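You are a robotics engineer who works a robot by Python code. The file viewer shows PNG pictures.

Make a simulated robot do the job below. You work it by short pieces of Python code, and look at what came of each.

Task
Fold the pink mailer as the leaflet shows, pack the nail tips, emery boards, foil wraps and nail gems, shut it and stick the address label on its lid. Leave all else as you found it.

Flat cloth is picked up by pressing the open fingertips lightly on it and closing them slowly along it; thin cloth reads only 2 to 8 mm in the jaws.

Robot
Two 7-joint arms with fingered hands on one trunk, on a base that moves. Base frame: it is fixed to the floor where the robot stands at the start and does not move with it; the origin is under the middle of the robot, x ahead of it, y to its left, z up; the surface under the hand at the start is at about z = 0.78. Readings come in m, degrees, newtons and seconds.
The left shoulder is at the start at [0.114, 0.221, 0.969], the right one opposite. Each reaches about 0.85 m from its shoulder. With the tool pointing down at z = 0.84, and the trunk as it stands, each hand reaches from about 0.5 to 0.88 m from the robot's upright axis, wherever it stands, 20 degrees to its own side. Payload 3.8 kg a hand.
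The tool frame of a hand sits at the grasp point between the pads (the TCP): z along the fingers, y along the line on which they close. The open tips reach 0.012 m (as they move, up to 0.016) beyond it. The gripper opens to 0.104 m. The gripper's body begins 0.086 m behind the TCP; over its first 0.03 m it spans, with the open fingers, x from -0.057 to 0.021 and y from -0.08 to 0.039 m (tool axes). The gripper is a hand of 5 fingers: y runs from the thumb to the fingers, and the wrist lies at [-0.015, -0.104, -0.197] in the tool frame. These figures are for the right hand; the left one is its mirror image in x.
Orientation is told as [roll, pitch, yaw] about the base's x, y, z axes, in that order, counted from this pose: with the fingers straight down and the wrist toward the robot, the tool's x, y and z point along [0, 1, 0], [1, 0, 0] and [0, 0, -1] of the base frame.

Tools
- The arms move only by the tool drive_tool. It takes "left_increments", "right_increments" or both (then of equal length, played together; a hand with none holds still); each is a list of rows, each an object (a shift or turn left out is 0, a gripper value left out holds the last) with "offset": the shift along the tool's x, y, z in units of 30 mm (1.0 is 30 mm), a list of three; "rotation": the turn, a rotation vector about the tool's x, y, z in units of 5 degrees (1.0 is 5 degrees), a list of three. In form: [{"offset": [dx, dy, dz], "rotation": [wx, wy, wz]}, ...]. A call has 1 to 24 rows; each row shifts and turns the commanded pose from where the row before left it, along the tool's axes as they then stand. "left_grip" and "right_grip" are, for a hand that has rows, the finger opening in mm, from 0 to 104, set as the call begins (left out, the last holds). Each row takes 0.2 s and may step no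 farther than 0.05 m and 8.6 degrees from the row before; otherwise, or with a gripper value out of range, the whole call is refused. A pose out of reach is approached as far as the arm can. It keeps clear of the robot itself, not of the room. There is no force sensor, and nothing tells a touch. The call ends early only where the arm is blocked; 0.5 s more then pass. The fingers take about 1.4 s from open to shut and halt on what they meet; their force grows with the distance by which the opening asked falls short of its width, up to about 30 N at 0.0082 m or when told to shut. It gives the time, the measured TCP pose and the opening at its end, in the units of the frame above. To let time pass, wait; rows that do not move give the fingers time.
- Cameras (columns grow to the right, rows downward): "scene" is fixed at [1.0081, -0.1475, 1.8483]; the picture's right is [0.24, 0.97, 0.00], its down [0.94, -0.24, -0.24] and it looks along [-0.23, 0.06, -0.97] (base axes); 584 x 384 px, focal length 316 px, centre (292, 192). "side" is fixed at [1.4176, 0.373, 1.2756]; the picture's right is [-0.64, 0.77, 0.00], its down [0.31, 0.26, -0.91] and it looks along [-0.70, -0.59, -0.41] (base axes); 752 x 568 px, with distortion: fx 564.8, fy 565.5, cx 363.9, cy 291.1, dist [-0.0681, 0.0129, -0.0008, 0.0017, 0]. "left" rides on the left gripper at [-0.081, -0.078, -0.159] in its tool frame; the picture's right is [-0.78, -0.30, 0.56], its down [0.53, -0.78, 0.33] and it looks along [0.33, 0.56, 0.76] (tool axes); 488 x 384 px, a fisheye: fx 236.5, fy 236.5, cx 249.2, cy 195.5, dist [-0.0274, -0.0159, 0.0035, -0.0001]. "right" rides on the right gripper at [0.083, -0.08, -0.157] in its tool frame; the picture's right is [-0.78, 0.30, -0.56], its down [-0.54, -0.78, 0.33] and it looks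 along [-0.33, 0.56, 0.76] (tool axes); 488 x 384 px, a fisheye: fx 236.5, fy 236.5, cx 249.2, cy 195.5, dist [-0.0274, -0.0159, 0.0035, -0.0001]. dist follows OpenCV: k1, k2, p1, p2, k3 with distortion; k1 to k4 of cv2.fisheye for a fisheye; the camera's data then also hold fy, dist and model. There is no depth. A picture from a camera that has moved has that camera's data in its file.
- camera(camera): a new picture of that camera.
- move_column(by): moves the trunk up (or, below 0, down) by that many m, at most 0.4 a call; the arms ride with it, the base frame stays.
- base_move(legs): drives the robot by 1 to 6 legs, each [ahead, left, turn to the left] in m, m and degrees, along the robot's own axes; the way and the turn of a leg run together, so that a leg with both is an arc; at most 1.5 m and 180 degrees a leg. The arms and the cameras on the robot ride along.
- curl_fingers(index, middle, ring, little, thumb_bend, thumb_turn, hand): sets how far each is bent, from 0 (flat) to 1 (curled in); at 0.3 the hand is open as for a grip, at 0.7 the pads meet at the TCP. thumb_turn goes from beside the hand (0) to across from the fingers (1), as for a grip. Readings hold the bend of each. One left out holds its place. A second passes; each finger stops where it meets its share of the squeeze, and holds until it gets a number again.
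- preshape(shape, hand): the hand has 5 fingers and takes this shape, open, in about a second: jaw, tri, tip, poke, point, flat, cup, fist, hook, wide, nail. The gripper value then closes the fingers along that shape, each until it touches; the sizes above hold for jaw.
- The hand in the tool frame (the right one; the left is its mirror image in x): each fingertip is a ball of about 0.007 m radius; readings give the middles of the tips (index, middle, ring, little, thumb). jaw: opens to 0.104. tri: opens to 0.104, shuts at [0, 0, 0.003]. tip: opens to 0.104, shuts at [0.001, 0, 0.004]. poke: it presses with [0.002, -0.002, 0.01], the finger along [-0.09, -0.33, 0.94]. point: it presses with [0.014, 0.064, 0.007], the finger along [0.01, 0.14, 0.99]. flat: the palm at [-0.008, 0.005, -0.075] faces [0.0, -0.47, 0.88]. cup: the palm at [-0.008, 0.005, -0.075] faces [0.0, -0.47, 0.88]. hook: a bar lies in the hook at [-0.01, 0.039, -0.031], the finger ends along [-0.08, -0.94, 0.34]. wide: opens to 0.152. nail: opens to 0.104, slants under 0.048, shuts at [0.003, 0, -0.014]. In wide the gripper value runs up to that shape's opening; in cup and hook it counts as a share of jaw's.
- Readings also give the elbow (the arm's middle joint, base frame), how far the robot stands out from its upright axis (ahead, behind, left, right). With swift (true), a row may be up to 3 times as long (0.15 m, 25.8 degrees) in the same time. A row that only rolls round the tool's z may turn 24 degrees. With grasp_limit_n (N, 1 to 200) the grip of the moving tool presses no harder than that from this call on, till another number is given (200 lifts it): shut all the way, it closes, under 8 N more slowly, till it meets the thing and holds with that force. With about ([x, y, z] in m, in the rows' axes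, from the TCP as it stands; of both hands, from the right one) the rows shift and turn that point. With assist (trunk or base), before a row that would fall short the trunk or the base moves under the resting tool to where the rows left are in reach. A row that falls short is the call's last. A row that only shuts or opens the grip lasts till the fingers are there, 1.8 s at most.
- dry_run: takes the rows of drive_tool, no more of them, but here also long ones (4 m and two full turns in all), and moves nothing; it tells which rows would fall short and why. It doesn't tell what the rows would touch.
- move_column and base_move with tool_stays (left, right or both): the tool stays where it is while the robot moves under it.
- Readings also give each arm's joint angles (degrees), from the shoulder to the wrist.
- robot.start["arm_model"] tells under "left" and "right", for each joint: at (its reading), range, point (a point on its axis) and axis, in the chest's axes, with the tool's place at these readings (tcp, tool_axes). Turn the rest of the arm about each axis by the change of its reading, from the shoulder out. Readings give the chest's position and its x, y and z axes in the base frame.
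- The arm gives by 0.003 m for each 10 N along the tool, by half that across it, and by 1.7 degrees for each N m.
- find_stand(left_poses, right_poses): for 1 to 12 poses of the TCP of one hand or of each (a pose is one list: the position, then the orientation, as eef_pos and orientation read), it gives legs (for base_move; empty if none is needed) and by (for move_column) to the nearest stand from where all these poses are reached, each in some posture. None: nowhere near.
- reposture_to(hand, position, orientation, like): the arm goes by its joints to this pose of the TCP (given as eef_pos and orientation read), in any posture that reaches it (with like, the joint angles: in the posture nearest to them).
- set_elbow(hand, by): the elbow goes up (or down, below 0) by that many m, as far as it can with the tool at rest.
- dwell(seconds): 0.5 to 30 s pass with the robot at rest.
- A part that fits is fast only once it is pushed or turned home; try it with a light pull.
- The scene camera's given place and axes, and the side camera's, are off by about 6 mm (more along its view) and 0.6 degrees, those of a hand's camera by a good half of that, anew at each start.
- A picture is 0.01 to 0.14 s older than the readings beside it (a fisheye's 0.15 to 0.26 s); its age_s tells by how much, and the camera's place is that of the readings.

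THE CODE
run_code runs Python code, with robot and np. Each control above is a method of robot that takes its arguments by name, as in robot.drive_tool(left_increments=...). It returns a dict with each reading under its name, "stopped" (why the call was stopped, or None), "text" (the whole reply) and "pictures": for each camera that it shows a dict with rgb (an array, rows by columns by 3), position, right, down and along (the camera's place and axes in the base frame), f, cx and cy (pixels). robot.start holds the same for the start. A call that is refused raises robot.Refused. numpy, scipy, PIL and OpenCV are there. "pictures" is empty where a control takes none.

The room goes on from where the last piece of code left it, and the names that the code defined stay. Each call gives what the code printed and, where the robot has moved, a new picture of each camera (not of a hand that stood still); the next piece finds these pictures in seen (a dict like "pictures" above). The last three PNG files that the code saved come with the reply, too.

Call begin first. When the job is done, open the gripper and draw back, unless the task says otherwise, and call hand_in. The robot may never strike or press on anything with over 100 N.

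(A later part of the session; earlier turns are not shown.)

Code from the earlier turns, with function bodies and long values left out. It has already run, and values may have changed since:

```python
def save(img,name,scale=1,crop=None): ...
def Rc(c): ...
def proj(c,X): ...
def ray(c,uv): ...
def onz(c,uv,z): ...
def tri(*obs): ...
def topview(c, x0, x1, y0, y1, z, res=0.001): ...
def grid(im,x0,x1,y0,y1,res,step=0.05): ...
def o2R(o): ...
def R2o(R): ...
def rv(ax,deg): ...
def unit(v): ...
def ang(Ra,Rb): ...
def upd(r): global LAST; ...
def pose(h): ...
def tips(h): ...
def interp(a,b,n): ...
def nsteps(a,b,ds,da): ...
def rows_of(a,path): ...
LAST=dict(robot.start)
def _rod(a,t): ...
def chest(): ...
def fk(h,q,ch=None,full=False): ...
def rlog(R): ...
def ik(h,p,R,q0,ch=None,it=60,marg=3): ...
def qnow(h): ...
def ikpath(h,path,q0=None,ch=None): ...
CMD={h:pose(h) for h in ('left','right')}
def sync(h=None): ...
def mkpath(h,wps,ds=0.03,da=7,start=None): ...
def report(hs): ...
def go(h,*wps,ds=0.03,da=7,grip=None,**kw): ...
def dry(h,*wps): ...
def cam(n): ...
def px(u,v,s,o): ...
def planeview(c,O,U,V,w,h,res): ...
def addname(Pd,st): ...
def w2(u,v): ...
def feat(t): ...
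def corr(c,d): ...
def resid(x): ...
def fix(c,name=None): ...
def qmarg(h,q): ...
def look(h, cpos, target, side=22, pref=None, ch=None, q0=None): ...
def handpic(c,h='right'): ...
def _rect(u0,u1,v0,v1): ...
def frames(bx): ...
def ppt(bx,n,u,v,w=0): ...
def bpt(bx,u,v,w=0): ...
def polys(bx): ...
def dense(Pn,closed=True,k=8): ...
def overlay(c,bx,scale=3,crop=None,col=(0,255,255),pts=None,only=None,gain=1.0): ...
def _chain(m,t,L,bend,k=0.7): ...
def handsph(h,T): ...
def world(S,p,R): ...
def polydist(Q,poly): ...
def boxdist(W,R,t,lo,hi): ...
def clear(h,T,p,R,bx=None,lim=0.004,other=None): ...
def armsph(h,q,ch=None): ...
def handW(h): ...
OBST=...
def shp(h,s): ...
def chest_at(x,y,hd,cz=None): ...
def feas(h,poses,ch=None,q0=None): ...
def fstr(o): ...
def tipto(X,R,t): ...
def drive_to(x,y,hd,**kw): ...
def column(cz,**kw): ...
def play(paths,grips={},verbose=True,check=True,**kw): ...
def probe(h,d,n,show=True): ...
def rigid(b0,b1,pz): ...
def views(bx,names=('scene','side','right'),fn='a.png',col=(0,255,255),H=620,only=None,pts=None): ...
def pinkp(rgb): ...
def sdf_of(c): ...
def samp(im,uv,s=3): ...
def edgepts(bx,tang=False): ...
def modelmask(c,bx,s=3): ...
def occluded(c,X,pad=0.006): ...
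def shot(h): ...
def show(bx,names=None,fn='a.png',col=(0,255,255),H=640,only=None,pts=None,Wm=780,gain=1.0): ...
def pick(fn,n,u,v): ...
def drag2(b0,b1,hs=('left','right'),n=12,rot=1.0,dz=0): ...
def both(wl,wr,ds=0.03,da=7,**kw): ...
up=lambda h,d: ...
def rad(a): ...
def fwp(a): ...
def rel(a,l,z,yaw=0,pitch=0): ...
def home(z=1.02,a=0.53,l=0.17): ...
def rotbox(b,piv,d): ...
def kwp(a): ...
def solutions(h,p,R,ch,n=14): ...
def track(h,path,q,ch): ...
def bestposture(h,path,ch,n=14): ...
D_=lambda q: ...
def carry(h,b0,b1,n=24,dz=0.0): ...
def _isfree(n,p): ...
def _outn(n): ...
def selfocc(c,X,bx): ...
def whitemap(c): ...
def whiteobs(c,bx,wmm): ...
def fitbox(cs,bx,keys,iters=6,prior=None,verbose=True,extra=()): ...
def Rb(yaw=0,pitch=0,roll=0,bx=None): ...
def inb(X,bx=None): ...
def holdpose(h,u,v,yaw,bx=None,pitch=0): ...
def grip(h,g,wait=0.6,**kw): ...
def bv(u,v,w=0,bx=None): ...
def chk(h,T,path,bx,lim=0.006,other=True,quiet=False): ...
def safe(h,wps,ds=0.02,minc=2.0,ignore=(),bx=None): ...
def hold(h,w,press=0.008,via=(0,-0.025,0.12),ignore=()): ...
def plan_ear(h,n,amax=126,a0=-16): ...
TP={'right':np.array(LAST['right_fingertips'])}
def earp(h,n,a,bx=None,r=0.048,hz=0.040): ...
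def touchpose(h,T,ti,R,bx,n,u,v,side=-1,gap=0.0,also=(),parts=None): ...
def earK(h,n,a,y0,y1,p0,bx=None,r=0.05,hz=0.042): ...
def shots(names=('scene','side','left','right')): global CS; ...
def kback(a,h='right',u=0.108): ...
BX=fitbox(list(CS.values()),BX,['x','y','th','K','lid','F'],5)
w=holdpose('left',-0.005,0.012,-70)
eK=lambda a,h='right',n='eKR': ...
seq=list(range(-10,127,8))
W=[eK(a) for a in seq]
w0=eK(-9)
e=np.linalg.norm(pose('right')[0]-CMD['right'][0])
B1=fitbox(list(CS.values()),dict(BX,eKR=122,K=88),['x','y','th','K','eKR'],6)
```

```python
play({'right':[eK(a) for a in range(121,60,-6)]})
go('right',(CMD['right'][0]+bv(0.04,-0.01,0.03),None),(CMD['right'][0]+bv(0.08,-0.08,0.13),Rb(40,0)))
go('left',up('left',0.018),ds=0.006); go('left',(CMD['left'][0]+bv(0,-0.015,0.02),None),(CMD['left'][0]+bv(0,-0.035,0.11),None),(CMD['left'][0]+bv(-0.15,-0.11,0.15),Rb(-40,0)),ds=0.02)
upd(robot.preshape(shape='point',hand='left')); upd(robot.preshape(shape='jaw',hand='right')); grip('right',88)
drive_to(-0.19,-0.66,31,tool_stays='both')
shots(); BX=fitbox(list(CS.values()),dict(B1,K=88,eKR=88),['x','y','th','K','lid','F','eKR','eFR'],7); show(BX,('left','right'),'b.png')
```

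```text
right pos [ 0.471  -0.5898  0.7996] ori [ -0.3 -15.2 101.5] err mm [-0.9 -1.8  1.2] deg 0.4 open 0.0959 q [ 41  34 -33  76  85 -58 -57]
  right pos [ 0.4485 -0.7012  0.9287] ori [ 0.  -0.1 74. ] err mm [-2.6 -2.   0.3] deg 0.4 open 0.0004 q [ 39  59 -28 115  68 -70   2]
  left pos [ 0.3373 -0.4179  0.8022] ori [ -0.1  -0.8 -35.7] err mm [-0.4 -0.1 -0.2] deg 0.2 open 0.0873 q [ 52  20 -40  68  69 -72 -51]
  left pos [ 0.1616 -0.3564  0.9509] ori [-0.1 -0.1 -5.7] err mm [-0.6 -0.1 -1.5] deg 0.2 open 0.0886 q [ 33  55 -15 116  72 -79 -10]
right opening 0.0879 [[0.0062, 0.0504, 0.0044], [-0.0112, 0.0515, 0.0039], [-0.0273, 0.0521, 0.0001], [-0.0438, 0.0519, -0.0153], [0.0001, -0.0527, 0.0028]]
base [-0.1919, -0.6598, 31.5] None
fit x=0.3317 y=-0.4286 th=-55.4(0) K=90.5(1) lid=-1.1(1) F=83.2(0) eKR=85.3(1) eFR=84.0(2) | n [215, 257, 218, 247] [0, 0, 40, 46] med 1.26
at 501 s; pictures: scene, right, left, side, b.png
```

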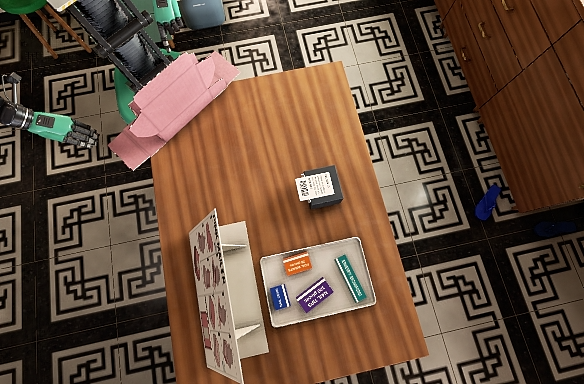

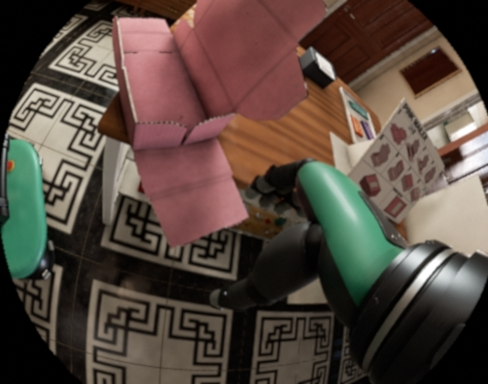

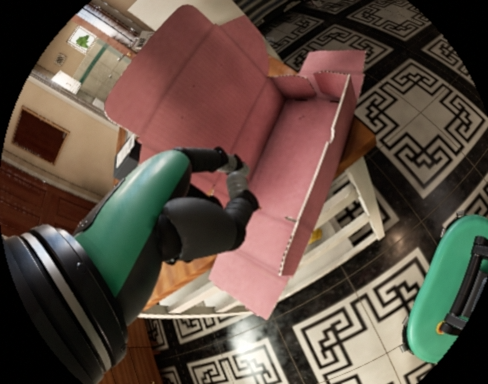

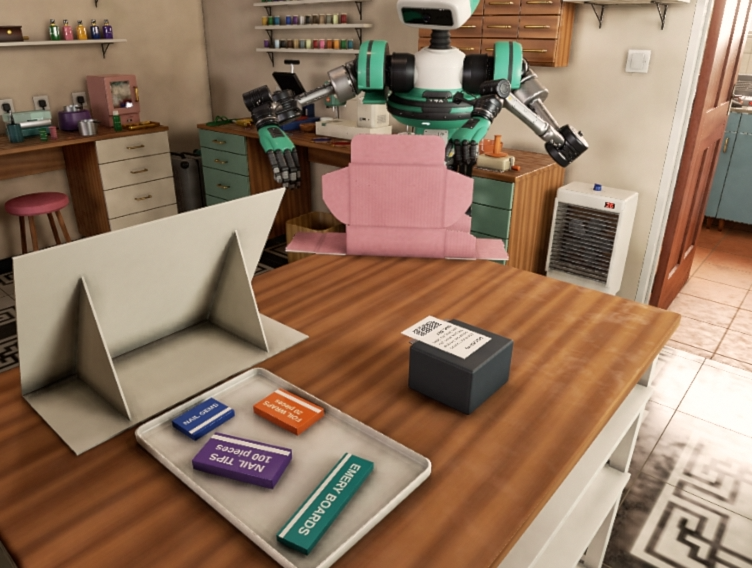

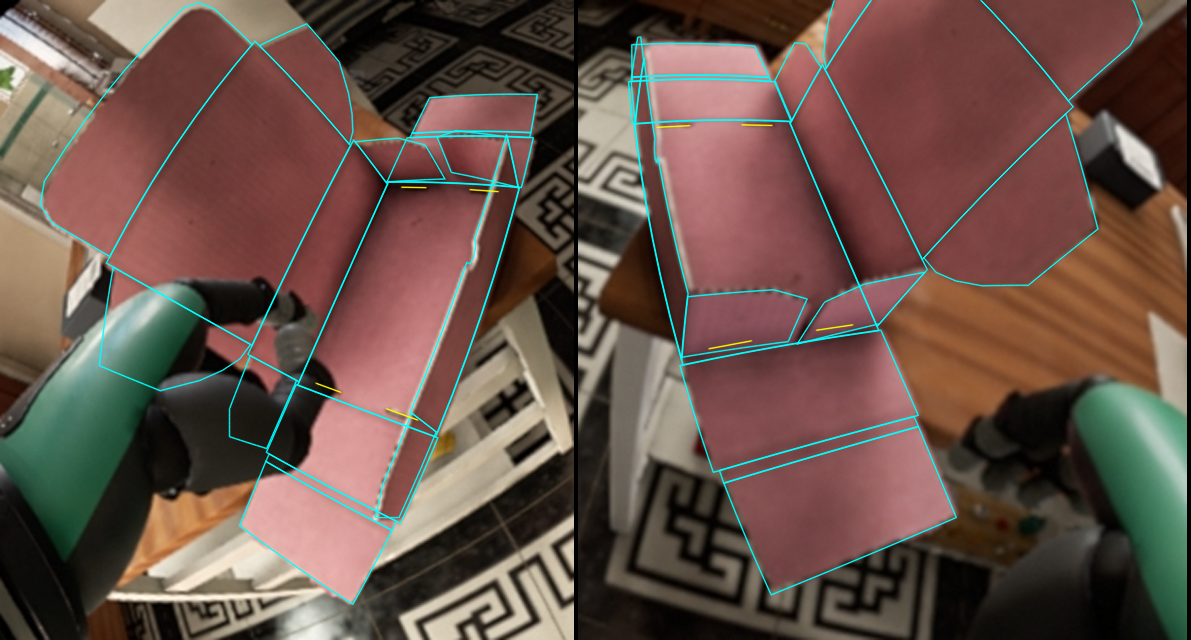

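```python
TP['left']=np.array(LAST['left_fingertips']); print(TP['left'][0])
w=holdpose('right',0.01,0.006,70)
safe('right',[(w[0]+bv(0.1,-0.09,0.14),Rb(55,0))])
safe('right',[(w[0]+bv(0,-0.025,0.12),w[1]),(w[0]+bv(0,-0.012,0.04),w[1]),(w[0]+[0,0,0.008],w[1])],minc=0.5); go('right',(w[0]-[0,0,0.009],w[1]),ds=0.006); print(inb(tips('right')))
def eF(a,h='left',n='eFL'):
    s=1 if n[2]=='R' else -1
    return touchpose(h,TP[h],0,Rb(s*np.interp(a,[0,110],[25,85]),-15),dict(BX,F=88,**{n:a}),n,s*(0.1185+0.052),-(0.076+np.interp(a,[0,90],[0.026,0.038])),parts=('index',))
seq=list(range(-18,127,8)); W=[eF(a) for a in seq]; chk('left',TP['left'],W,[dict(BX,F=88,eFL=a) for a in seq],0.012)
safe('left',[(W[0][0]+bv(-0.01,-0.02,0.12),W[0][1]),(W[0][0]+bv(0,-0.012,0.0),W[0][1]),W[0]])
play({'left':[eF(a) for a in range(-12,49,6)]}); print(LAST['left_fingertips'][0])
shots(); B1=fitbox(list(CS.values()),dict(BX,eFL=45,F=90),['x','y','th','F','eFL'],6); show(B1,('left','right'),'b.png')
```

```text
[-0.0138  0.063  -0.0002]
right 10 clear {} ik 0.0000 marg 35
  right pos [ 0.323  -0.5663  0.932 ] ori [ 0.   0.1 89.5] err mm [-1.9  0.6 -1.5] deg 0.1 open 0.0879 q [ 44  53 -30 109  79 -76 -21]
right 14 clear {'K': ('little2', 2.4, 13), 'lid': ('little1', 4.7, 13)} ik 0.0000 marg 37
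  right pos [ 0.3398 -0.4342  0.7998] ori [ -0.1  -0.5 104.5] err mm [-2.5 -0.8 -1.7] deg 0.3 open 0.0879 q [ 53  25 -44  71  73 -69 -49]
  right pos [ 0.3414 -0.4304  0.7923] ori [ -0.6  -1.1 104.5] err mm [-0.9  3.   7.8] deg 0.7 open 0.0874 q [ 52  24 -44  70  73 -68 -50]
[[-0.0425  0.0185  0.0078]
 [-0.035   0.0342  0.0093]
 [-0.0326  0.0505  0.0125]
 [-0.0265  0.0657  0.0281]
 [ 0.0576 -0.0116  0.0066]]
left 19 clear {'eFL': ('index3', 0.0, 0)} ik 0.0000 marg 13
left 14 clear {} ik 0.0334 marg 3
IK fail left [(array([ 30,  62, -39, 141,  34, -63,  42]), np.float64(0.016)), (array([ 28,  68, -46, 141,  23, -55,  52]), np.float64(0.024))]
Traceback (most recent call last):
  File "code83", line 10, in <module>
    safe('left',[(W[0][0]+bv(-0.01,-0.02,0.12),W[0][1]),(W[0][0]+bv(0,-0.012,0.0),W[0][1]),W[0]])
    ~~~~^^^^^^^^^^^^^^^^^^^^^^^^^^^^^^^^^^^^^^^^^^^^^^^^^^^^^^^^^^^^^^^^^^^^^^^^^^^^^^^^^^^^^^^^^
  File "code68", line 20, in safe
    play({h:pth})
    ~~~~^^^^^^^^^
  File "code26", line 7, in play
    if e>0.003: print('IK fail',h,[(np.round(np.degrees(q)).astype(int),round(a,3)) for q,a,b in o if a+b*0.004>0.003][:2]); raise RuntimeError('ik')
                                                                                                                             ^^^^^^^^^^^^^^^^^^^^^^^^
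RuntimeError: ik
at 508 s; pictures: scene, right, side
```

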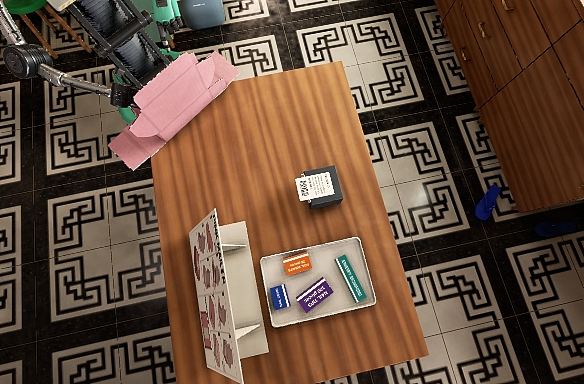

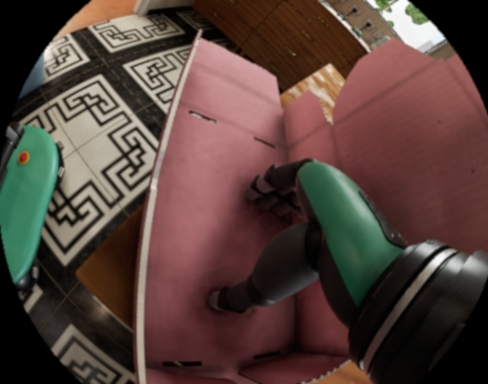

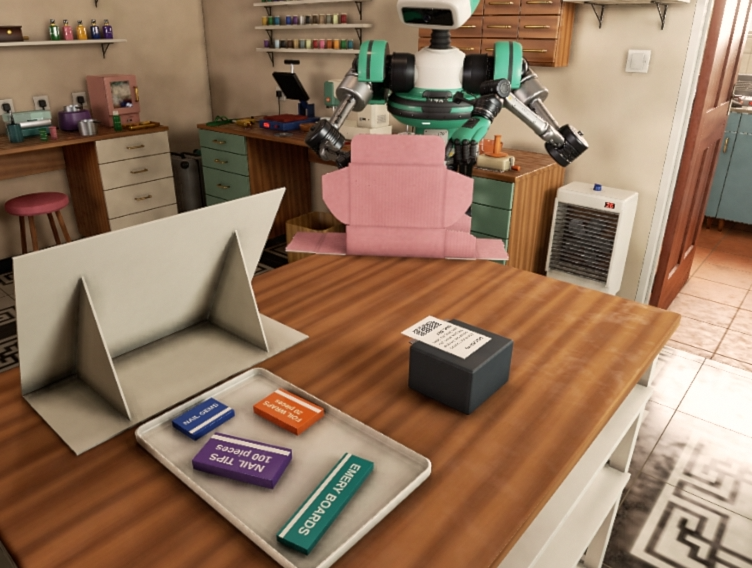

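```python
def eF(a,h='left',n='eFL'):
    s=1 if n[2]=='R' else -1
    return touchpose(h,TP[h],0,Rb(s*np.interp(a,[0,110],[48,85]),-15),dict(BX,F=88,**{n:a}),n,s*(0.1185+0.052),-(0.076+np.interp(a,[0,90],[0.026,0.038])),parts=('index',))
seq=list(range(-18,127,8)); W=[eF(a) for a in seq]; chk('left',TP['left'],W,[dict(BX,F=88,eFL=a) for a in seq],0.012)
safe('left',[(W[0][0]+bv(-0.03,0.0,0.075),W[0][1]),(W[0][0]+bv(-0.01,-0.008,0.02),W[0][1]),W[0]])
play({'left':[eF(a) for a in range(-12,49,6)]}); print(LAST['left_fingertips'][0])
shots(); B1=fitbox(list(CS.values()),dict(BX,eFL=45,F=90),['x','y','th','F','eFL'],6); show(B1,('left','right'),'b.png')
```

```text
left 19 clear {'eFL': ('index2', -0.1, 0)} ik 0.0000 marg 23
left 12 clear {} ik 0.0000 marg 14
  left pos [ 0.0974 -0.3222  0.79  ] ori [  0.  -15.2 -13.1] err mm [-1.6 -0.3  0.3] deg 0.4 open 0.0003 q [  3  53 -24 122  52 -37  -9]
  left pos [ 0.1597 -0.2828  0.7987] ori [  0.2 -15.3 -29.6] err mm [ 0.6 -2.4  0.7] deg 0.4 open 0.0003 q [ 26  46 -32 100  82 -49 -44]
[-0.0134, 0.0639, -0.0001]
fit x=0.3295 y=-0.4279 th=-55.9(0) F=88.5(0) eFL=46.0(3) | n [196, 259, 207, 161] [0, 0, 11, 32] med 1.20
at 515 s; pictures: scene, left, side, b.png
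```

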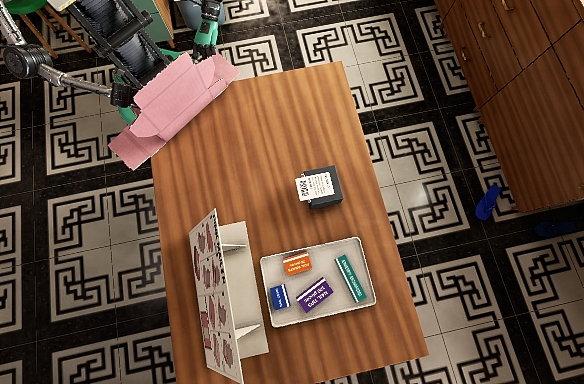

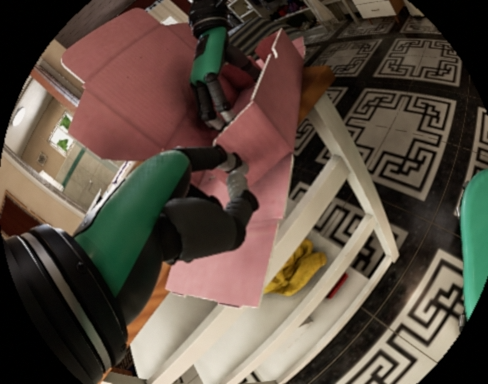

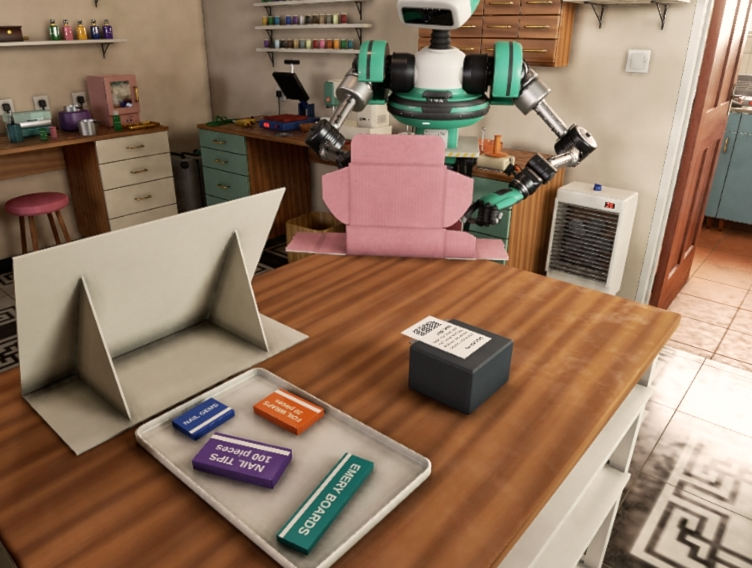

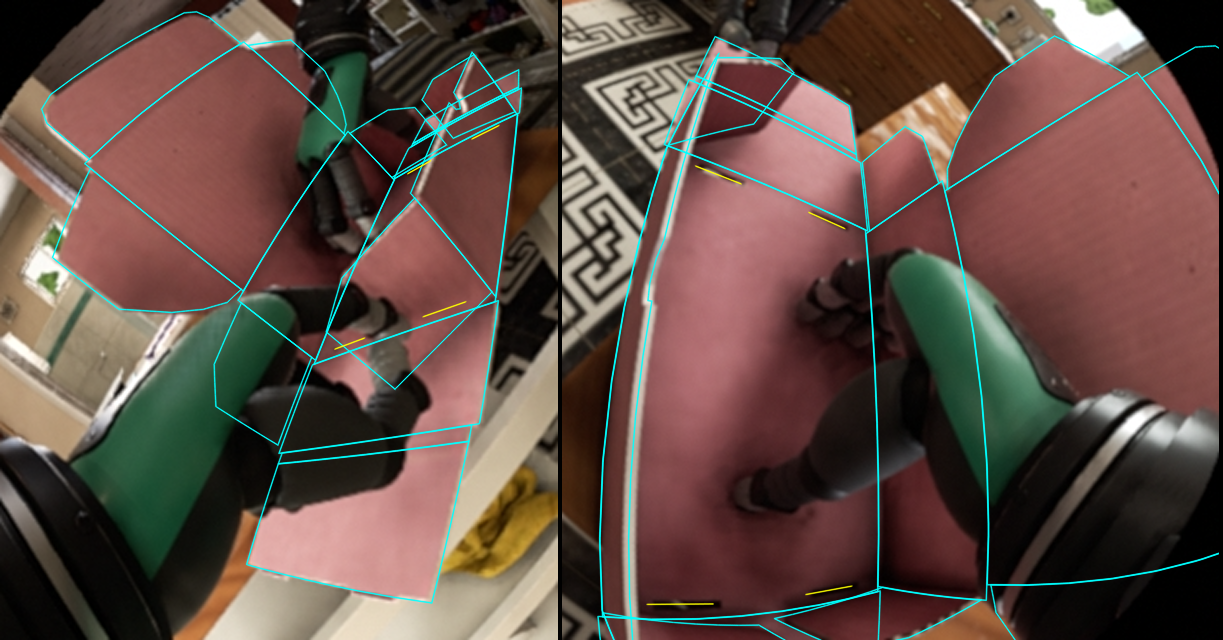

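```python
play({'left':[eF(a) for a in list(range(54,127,6))+[128]]}); upd(robot.dwell(seconds=1.0))
shots(); B1=fitbox(list(CS.values()),dict(BX,eFL=125,F=88),['x','y','th','F','eFL'],6)
play({'left':[eF(a) for a in range(120,59,-6)]})
BX.update(eFL=86,F=87)
eKl=lambda a: earK('left','eKL',a,72,65,-15,hz=np.interp(a,[0,90],[0.026,0.036]))
w0=eKl(-9)
safe('left',[(CMD['left'][0]+bv(-0.03,0,0.02),None),(w0[0]+bv(-0.06,-0.07,0.04),w0[1]),(w0[0]+bv(-0.06,0.0,0.03),w0[1]),(w0[0]+bv(-0.02,0.003,0.008),w0[1]),w0],minc=0.5)
play({'left':[eKl(a) for a in range(-2,41,6)]}); print(LAST['left_fingertips'][0])
shots(); B1=fitbox(list(CS.values()),dict(BX,eKL=37,K=92),['x','y','th','K','F','eKL','eFL'],6); show(B1,('left','right'),'b.png')
```

```text
left pos [ 0.225  -0.3141  0.8049] ori [  0.4 -15.1 -50.4] err mm [-0.   0.3  0.8] deg 0.4 open 0.0962 q [ 44  30 -39  77  89 -67 -66]
fit x=0.3298 y=-0.4276 th=-56.0(0) F=84.1(0) eFL=128.7(1) | n [192, 263, 183, 159] [0, 0, 21, 11] med 1.11
  left pos [ 0.173  -0.281   0.8001] ori [  0.4 -15.3 -33.6] err mm [ 0.  -1.7  0.2] deg 0.5 open 0.096 q [ 30  43 -32  95  84 -54 -50]
left 16 clear {'eKL': ('thumb3', 5.1, 15)} ik 0.0000 marg 34
  left pos [ 0.2771 -0.1892  0.7916] ori [  0.1 -15.4 -37.5] err mm [-1.4 -0.5  0.9] deg 0.4 open 0.096 q [ 60  20 -34  38  90 -67 -80]
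  left pos [ 0.2385 -0.2204  0.7947] ori [  0.2 -14.8 -34.2] err mm [ 0.2  1.  -0. ] deg 0.3 open 0.096 q [ 46  32 -35  68  88 -60 -63]
[-0.013, 0.062, 0.0001]
fit x=0.3325 y=-0.4261 th=-55.4(0) K=92.8(0) F=82.9(0) eKL=42.5(1) eFL=82.5(3) | n [186, 252, 138, 141] [0, 0, 12, 4] med 0.87
at 528 s; pictures: scene, left, side, b.png
```

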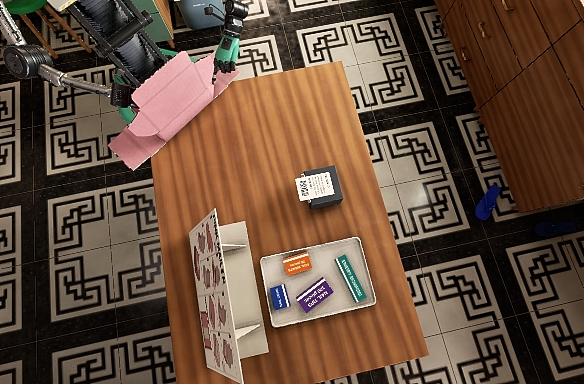

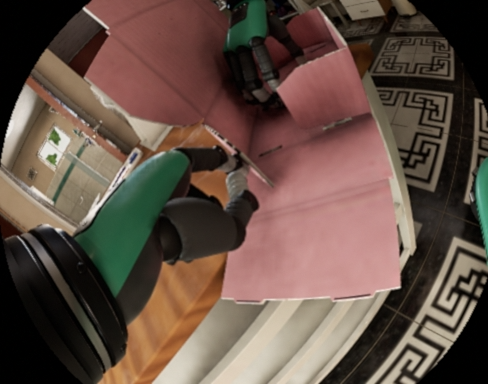

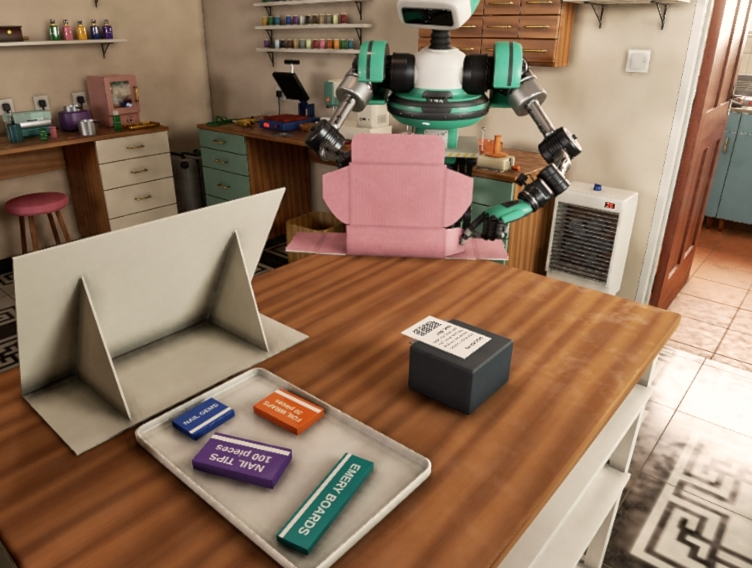

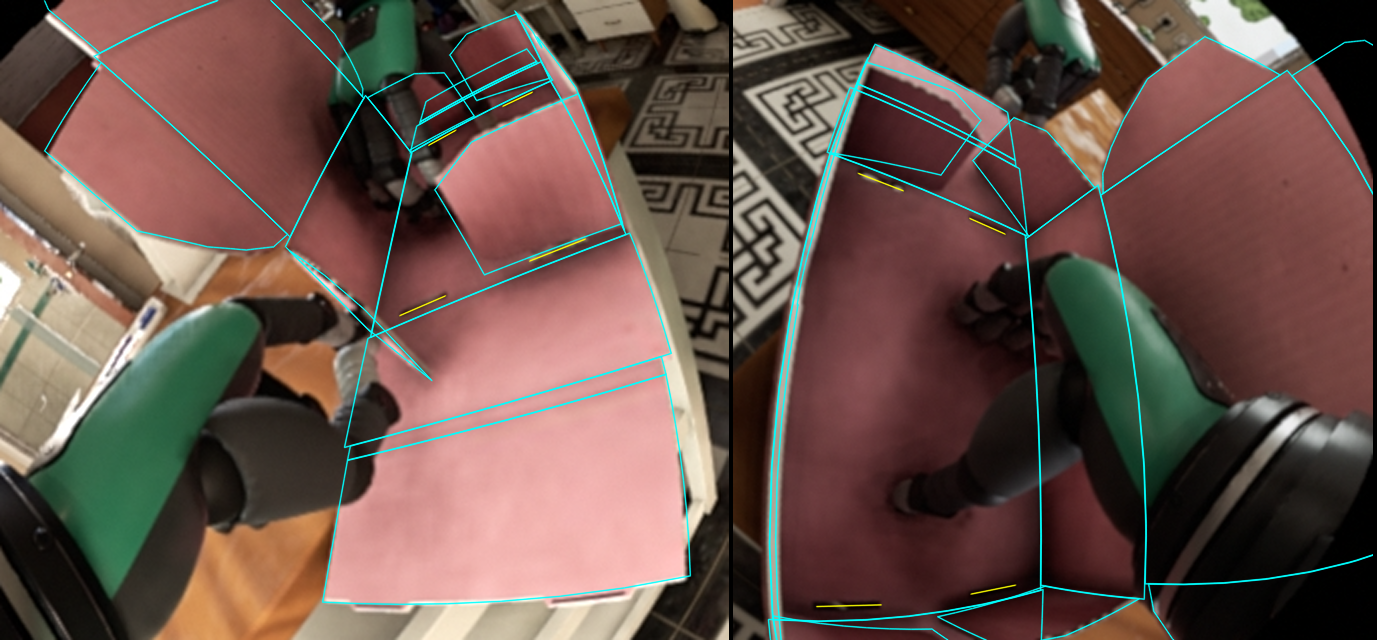

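```python
play({'left':[eKl(a) for a in range(46,89,6)]})
if np.linalg.norm(pose('left')[0]-CMD['left'][0])<0.004:
    play({'left':[eKl(a) for a in list(range(94,125,6))+[127]]}); upd(robot.dwell(seconds=1.5))
    play({'left':[eKl(a) for a in range(121,60,-6)]})
    go('left',(CMD['left'][0]+bv(-0.04,-0.01,0.03),None),(CMD['left'][0]+bv(-0.09,-0.03,0.10),Rb(-60,5)))
shots(); BX=fitbox(list(CS.values()),dict(BX,eKL=86,K=91),['x','y','th','K','lid','F','eKL','eFL','sL'],6); show(BX,('left','right'),'b.png'); save(CS['left']['rgb'],'a.png',3,(170,0,488,330))
```

```text
left pos [ 0.2337 -0.2666  0.8003] ori [  0.2 -15.1 -30.5] err mm [-1.3 -1.2  0.5] deg 0.3 open 0.0 q [ 40  34 -37  81  82 -54 -49]
  left pos [ 0.2577 -0.2912  0.8007] ori [  0.1 -15.1 -30.5] err mm [-0.2 -0.9  0.6] deg 0.1 open 0.0962 q [ 42  30 -39  80  78 -53 -46]
  left pos [ 0.2335 -0.2406  0.7978] ori [  0.3 -15.1 -32.6] err mm [ 1.  -0.1  0.9] deg 0.3 open 0.0 q [ 42  34 -35  75  86 -57 -57]
  left pos [ 0.1563 -0.1824  0.8959] ori [  0.1   4.8 -25.1] err mm [-0.4  1.  -1. ] deg 0.4 open 0.0 q [ 52  48 -38  91  77 -77 -31]
fit x=0.3321 y=-0.4256 th=-55.4(0) K=91.2(1) lid=-0.5(1) F=82.6(0) eKL=83.5(2) eFL=86.5(2) sL=1.3(0) | n [200, 272, 163, 144] [0, 0, 8, 11] med 0.94
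at 539 s; pictures: scene, left, side, b.png, a.png
```

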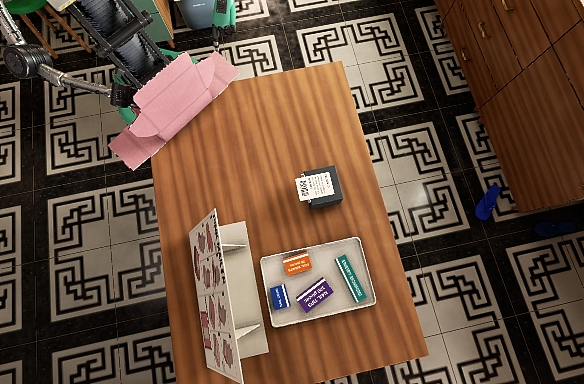

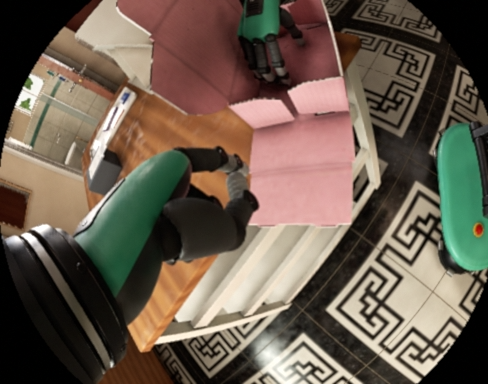

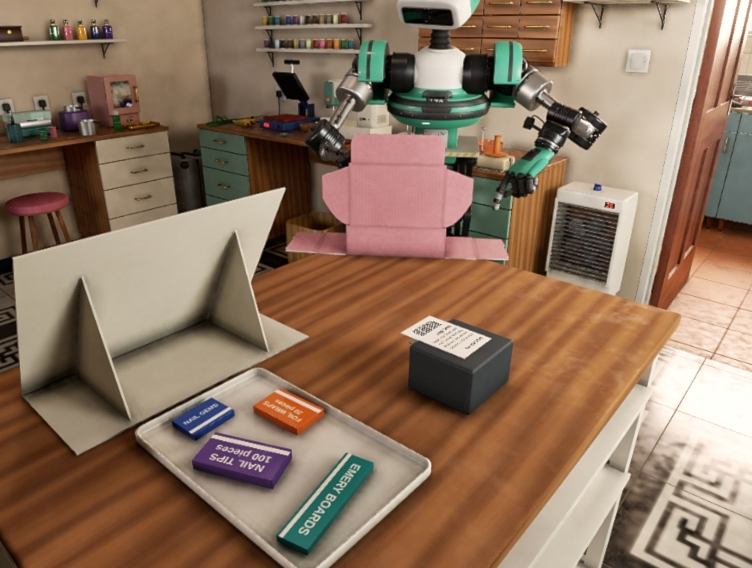

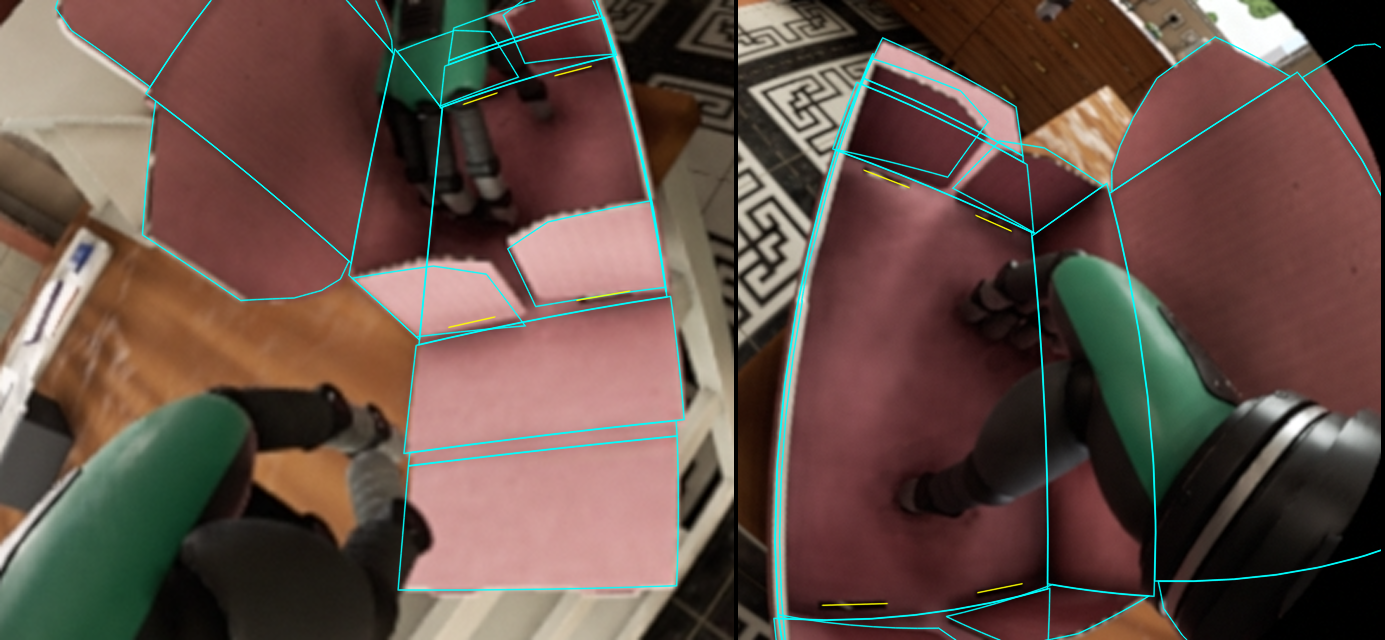

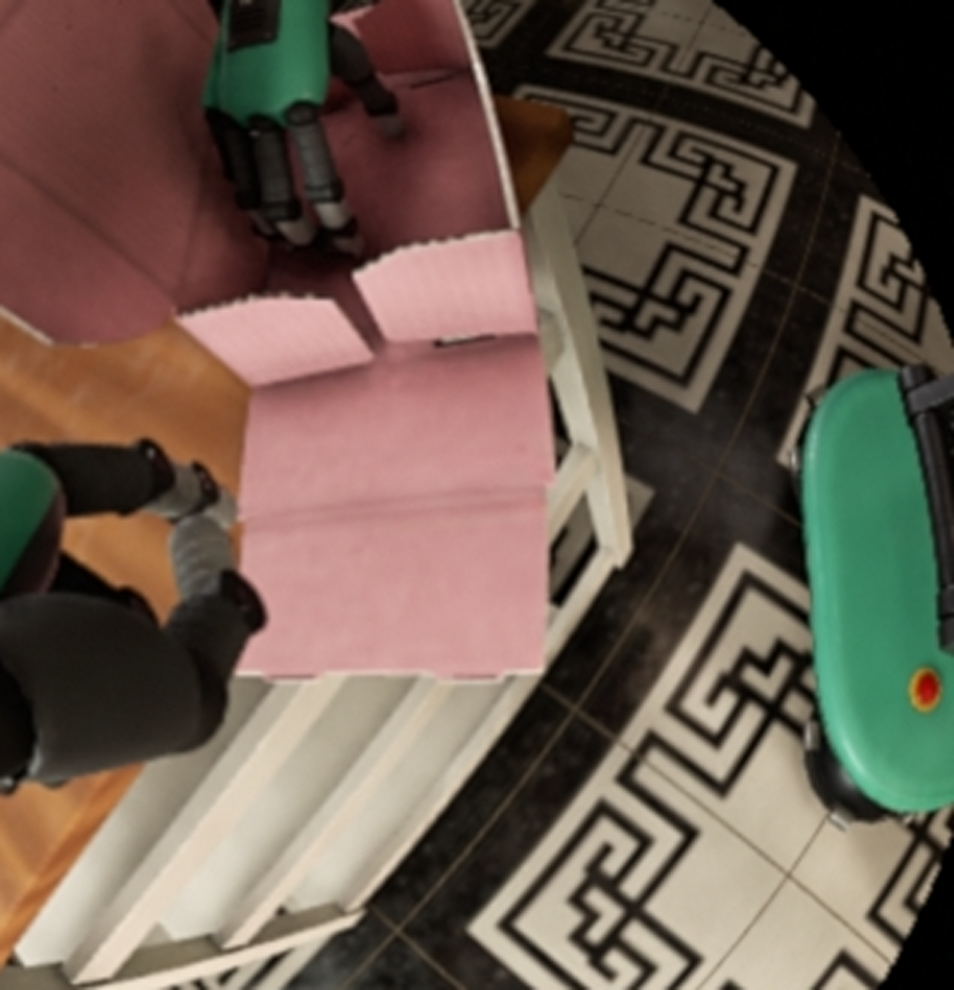

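```python
import inspect
print(BX)
shots(['scene','side','left','right'])
show(BX,['scene','side','left','right'],'s.png')
```

```text
{'x': 0.3321481326880589, 'y': -0.4255551521021809, 'z': 0.781, 'th': -55.37910229171218, 'F': 82.56196669387809, 'rx': 0, 'K': 91.15703789274002, 'lid': -0.4718369766190733, 'dL': 0, 'eFR': 84.03565276254645, 'eKR': 85.29274809736799, 'eFL': 86.54482460139218, 'eKL': 83.47349134121166, 'sL': 1.313740651690253}
at 540 s; pictures: scene, side
```

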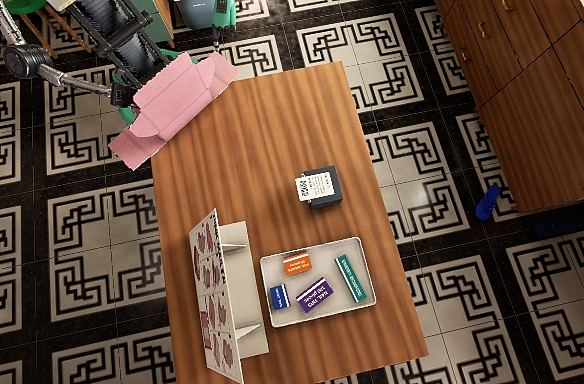

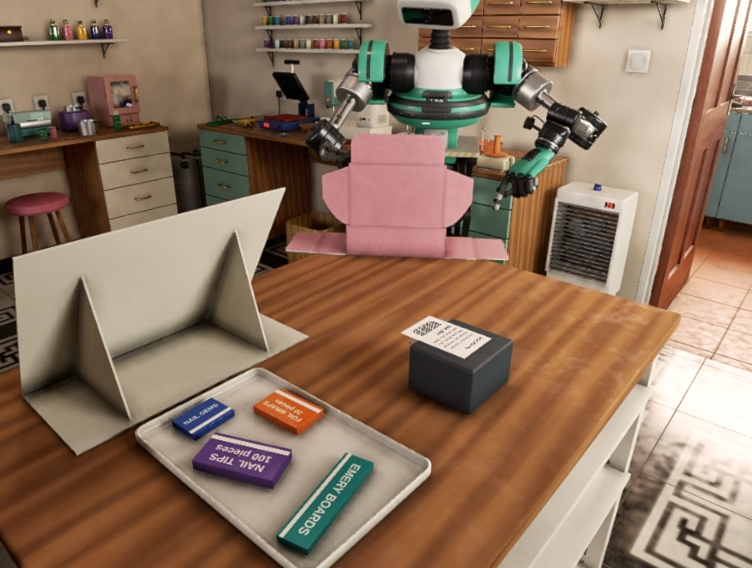

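```python
show(BX,['left','right'],'s.png')
print({k:(np.round(v,3) if not isinstance(v,(dict,str)) and v is not None else None) for k,v in LAST.items() if k not in('pictures','text')})
print(inb(pose('left')[0]),inb(pose('right')[0]))
print(inb(np.array([0.262,-0.541,0.78])))
for n in ['sL','bL','iL']:
    pass
b=dict(BX); b.update(sL=90,bL=90,iL=90)
for n,(u,v) in {'sL':(-0.194,0),'bL':(-0.202,0),'iL':(-0.272,0)}.items(): print(n,inb(ppt(b,n,u,v,0)))
print(OBST)
```

```text
{'stopped': None, 'time_s': np.float64(539.6), 'left_eef_pos': array([ 0.155, -0.184,  0.897]), 'left_orientation': array([  0. ,   4.8, -25.2]), 'left_opening': np.float64(0.0), 'left_shape': None, 'left_bend': array([0.29, 1.  , 1.  , 1.  , 0.99, 0.87]), 'left_fingertips': array([[-0.014,  0.063, -0.   ],
       [ 0.009, -0.006, -0.058],
       [ 0.024, -0.01 , -0.062],
       [ 0.037, -0.01 , -0.066],
       [-0.018,  0.03 , -0.027]]), 'left_joint angles': array([ 52.5,  47.8, -37.9,  90.7,  77.4, -76.7, -30.7]), 'left_elbow': array([-0.233, -0.188,  1.031]), 'right_eef_pos': array([ 0.342, -0.43 ,  0.792]), 'right_orientation': array([ -0.7,  -1.1, 104.4]), 'right_opening': np.float64(0.087), 'right_shape': None, 'right_bend': array([0.36, 0.38, 0.36, 0.36, 0.37, 0.98]), 'right_fingertips': array([[ 0.007,  0.051,  0.005],
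       [-0.01 ,  0.048,  0.004],
       [-0.027,  0.052,  0.   ],
       [-0.044,  0.052, -0.015],
       [-0.   , -0.054,  0.002]]), 'right_joint angles': array([ 52.3,  24. , -44.2,  70. ,  72.7, -67.6, -50.5]), 'right_elbow': array([ 0.194, -0.804,  0.986]), 'trunk travel left (down, up)': array([-0.241,  0.215]), 'robot x, y, heading': array([-0.192, -0.66 , 31.6  ]), 'stands out': array([0.64 , 0.393, 0.504, 0.4  ]), 'chest position': array([-0.188, -0.66 ,  1.169]), 'chest axes': array([[ 0.848,  0.516, -0.121],
       [-0.52 ,  0.854, -0.   ],
       [ 0.103,  0.063,  0.993]]), 'arm_model': None, "left joints allow a turn about the tool's z of": array([ 100., -110.]), 'taken': None, "right joints allow a turn about the tool's z of": array([120., -40.]), 'right hand out of reach, approached as far as the arm can': None, 'left hand out of reach, approached as far as the arm can': None}
[-0.2999 -0.0086  0.1162] [0.0094 0.0051 0.0114]
[ 0.0551 -0.1233 -0.001 ]
sL [-0.122  0.     0.072]
bL [-0.114  0.     0.072]
iL [-0.114  0.     0.002]
{'table': (array([[ 0.9998,  0.0209,  0.    ],
       [-0.0209,  0.9998,  0.    ],
       [ 0.    ,  0.    ,  1.    ]]), array([ 0.262, -0.541,  0.   ]), [0, 0, 0], [1.1, 0.77, 0.78]), 'leaflet': (array([[ 0.9998,  0.0181,  0.0105],
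       [-0.0209,  0.8658,  0.4999],
       [ 0.    , -0.5   ,  0.866 ]]), array([ 0.811, -0.455,  0.783]), [0, -0.002, 0], [0.42, 0.01, 0.3]), 'leafbase': (array([[ 0.9998,  0.0209,  0.    ],
       [-0.0209,  0.9998,  0.    ],
       [ 0.    ,  0.    ,  1.    ]]), array([ 0.811, -0.455,  0.78 ]), [0, 0, 0], [0.42, 0.2, 0.006]), 'disp': (array([[ 0.9998,  0.0209,  0.    ],
       [-0.0209,  0.9998,  0.    ],
       [ 0.    ,  0.    ,  1.    ]]), array([ 0.711, -0.028,  0.78 ]), [0, 0, 0], [0.118, 0.11, 0.075])}
at 540 s; pictures: s.png
```

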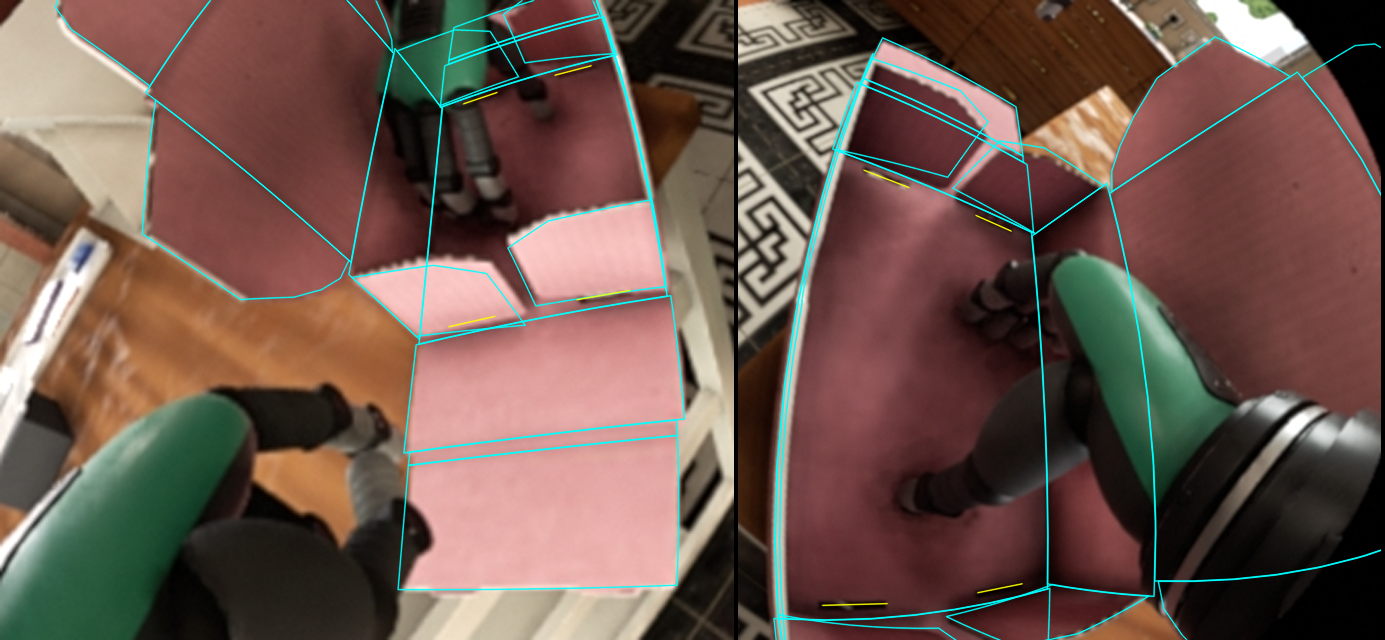

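View /tmp

```text
4.0K	/tmp
```

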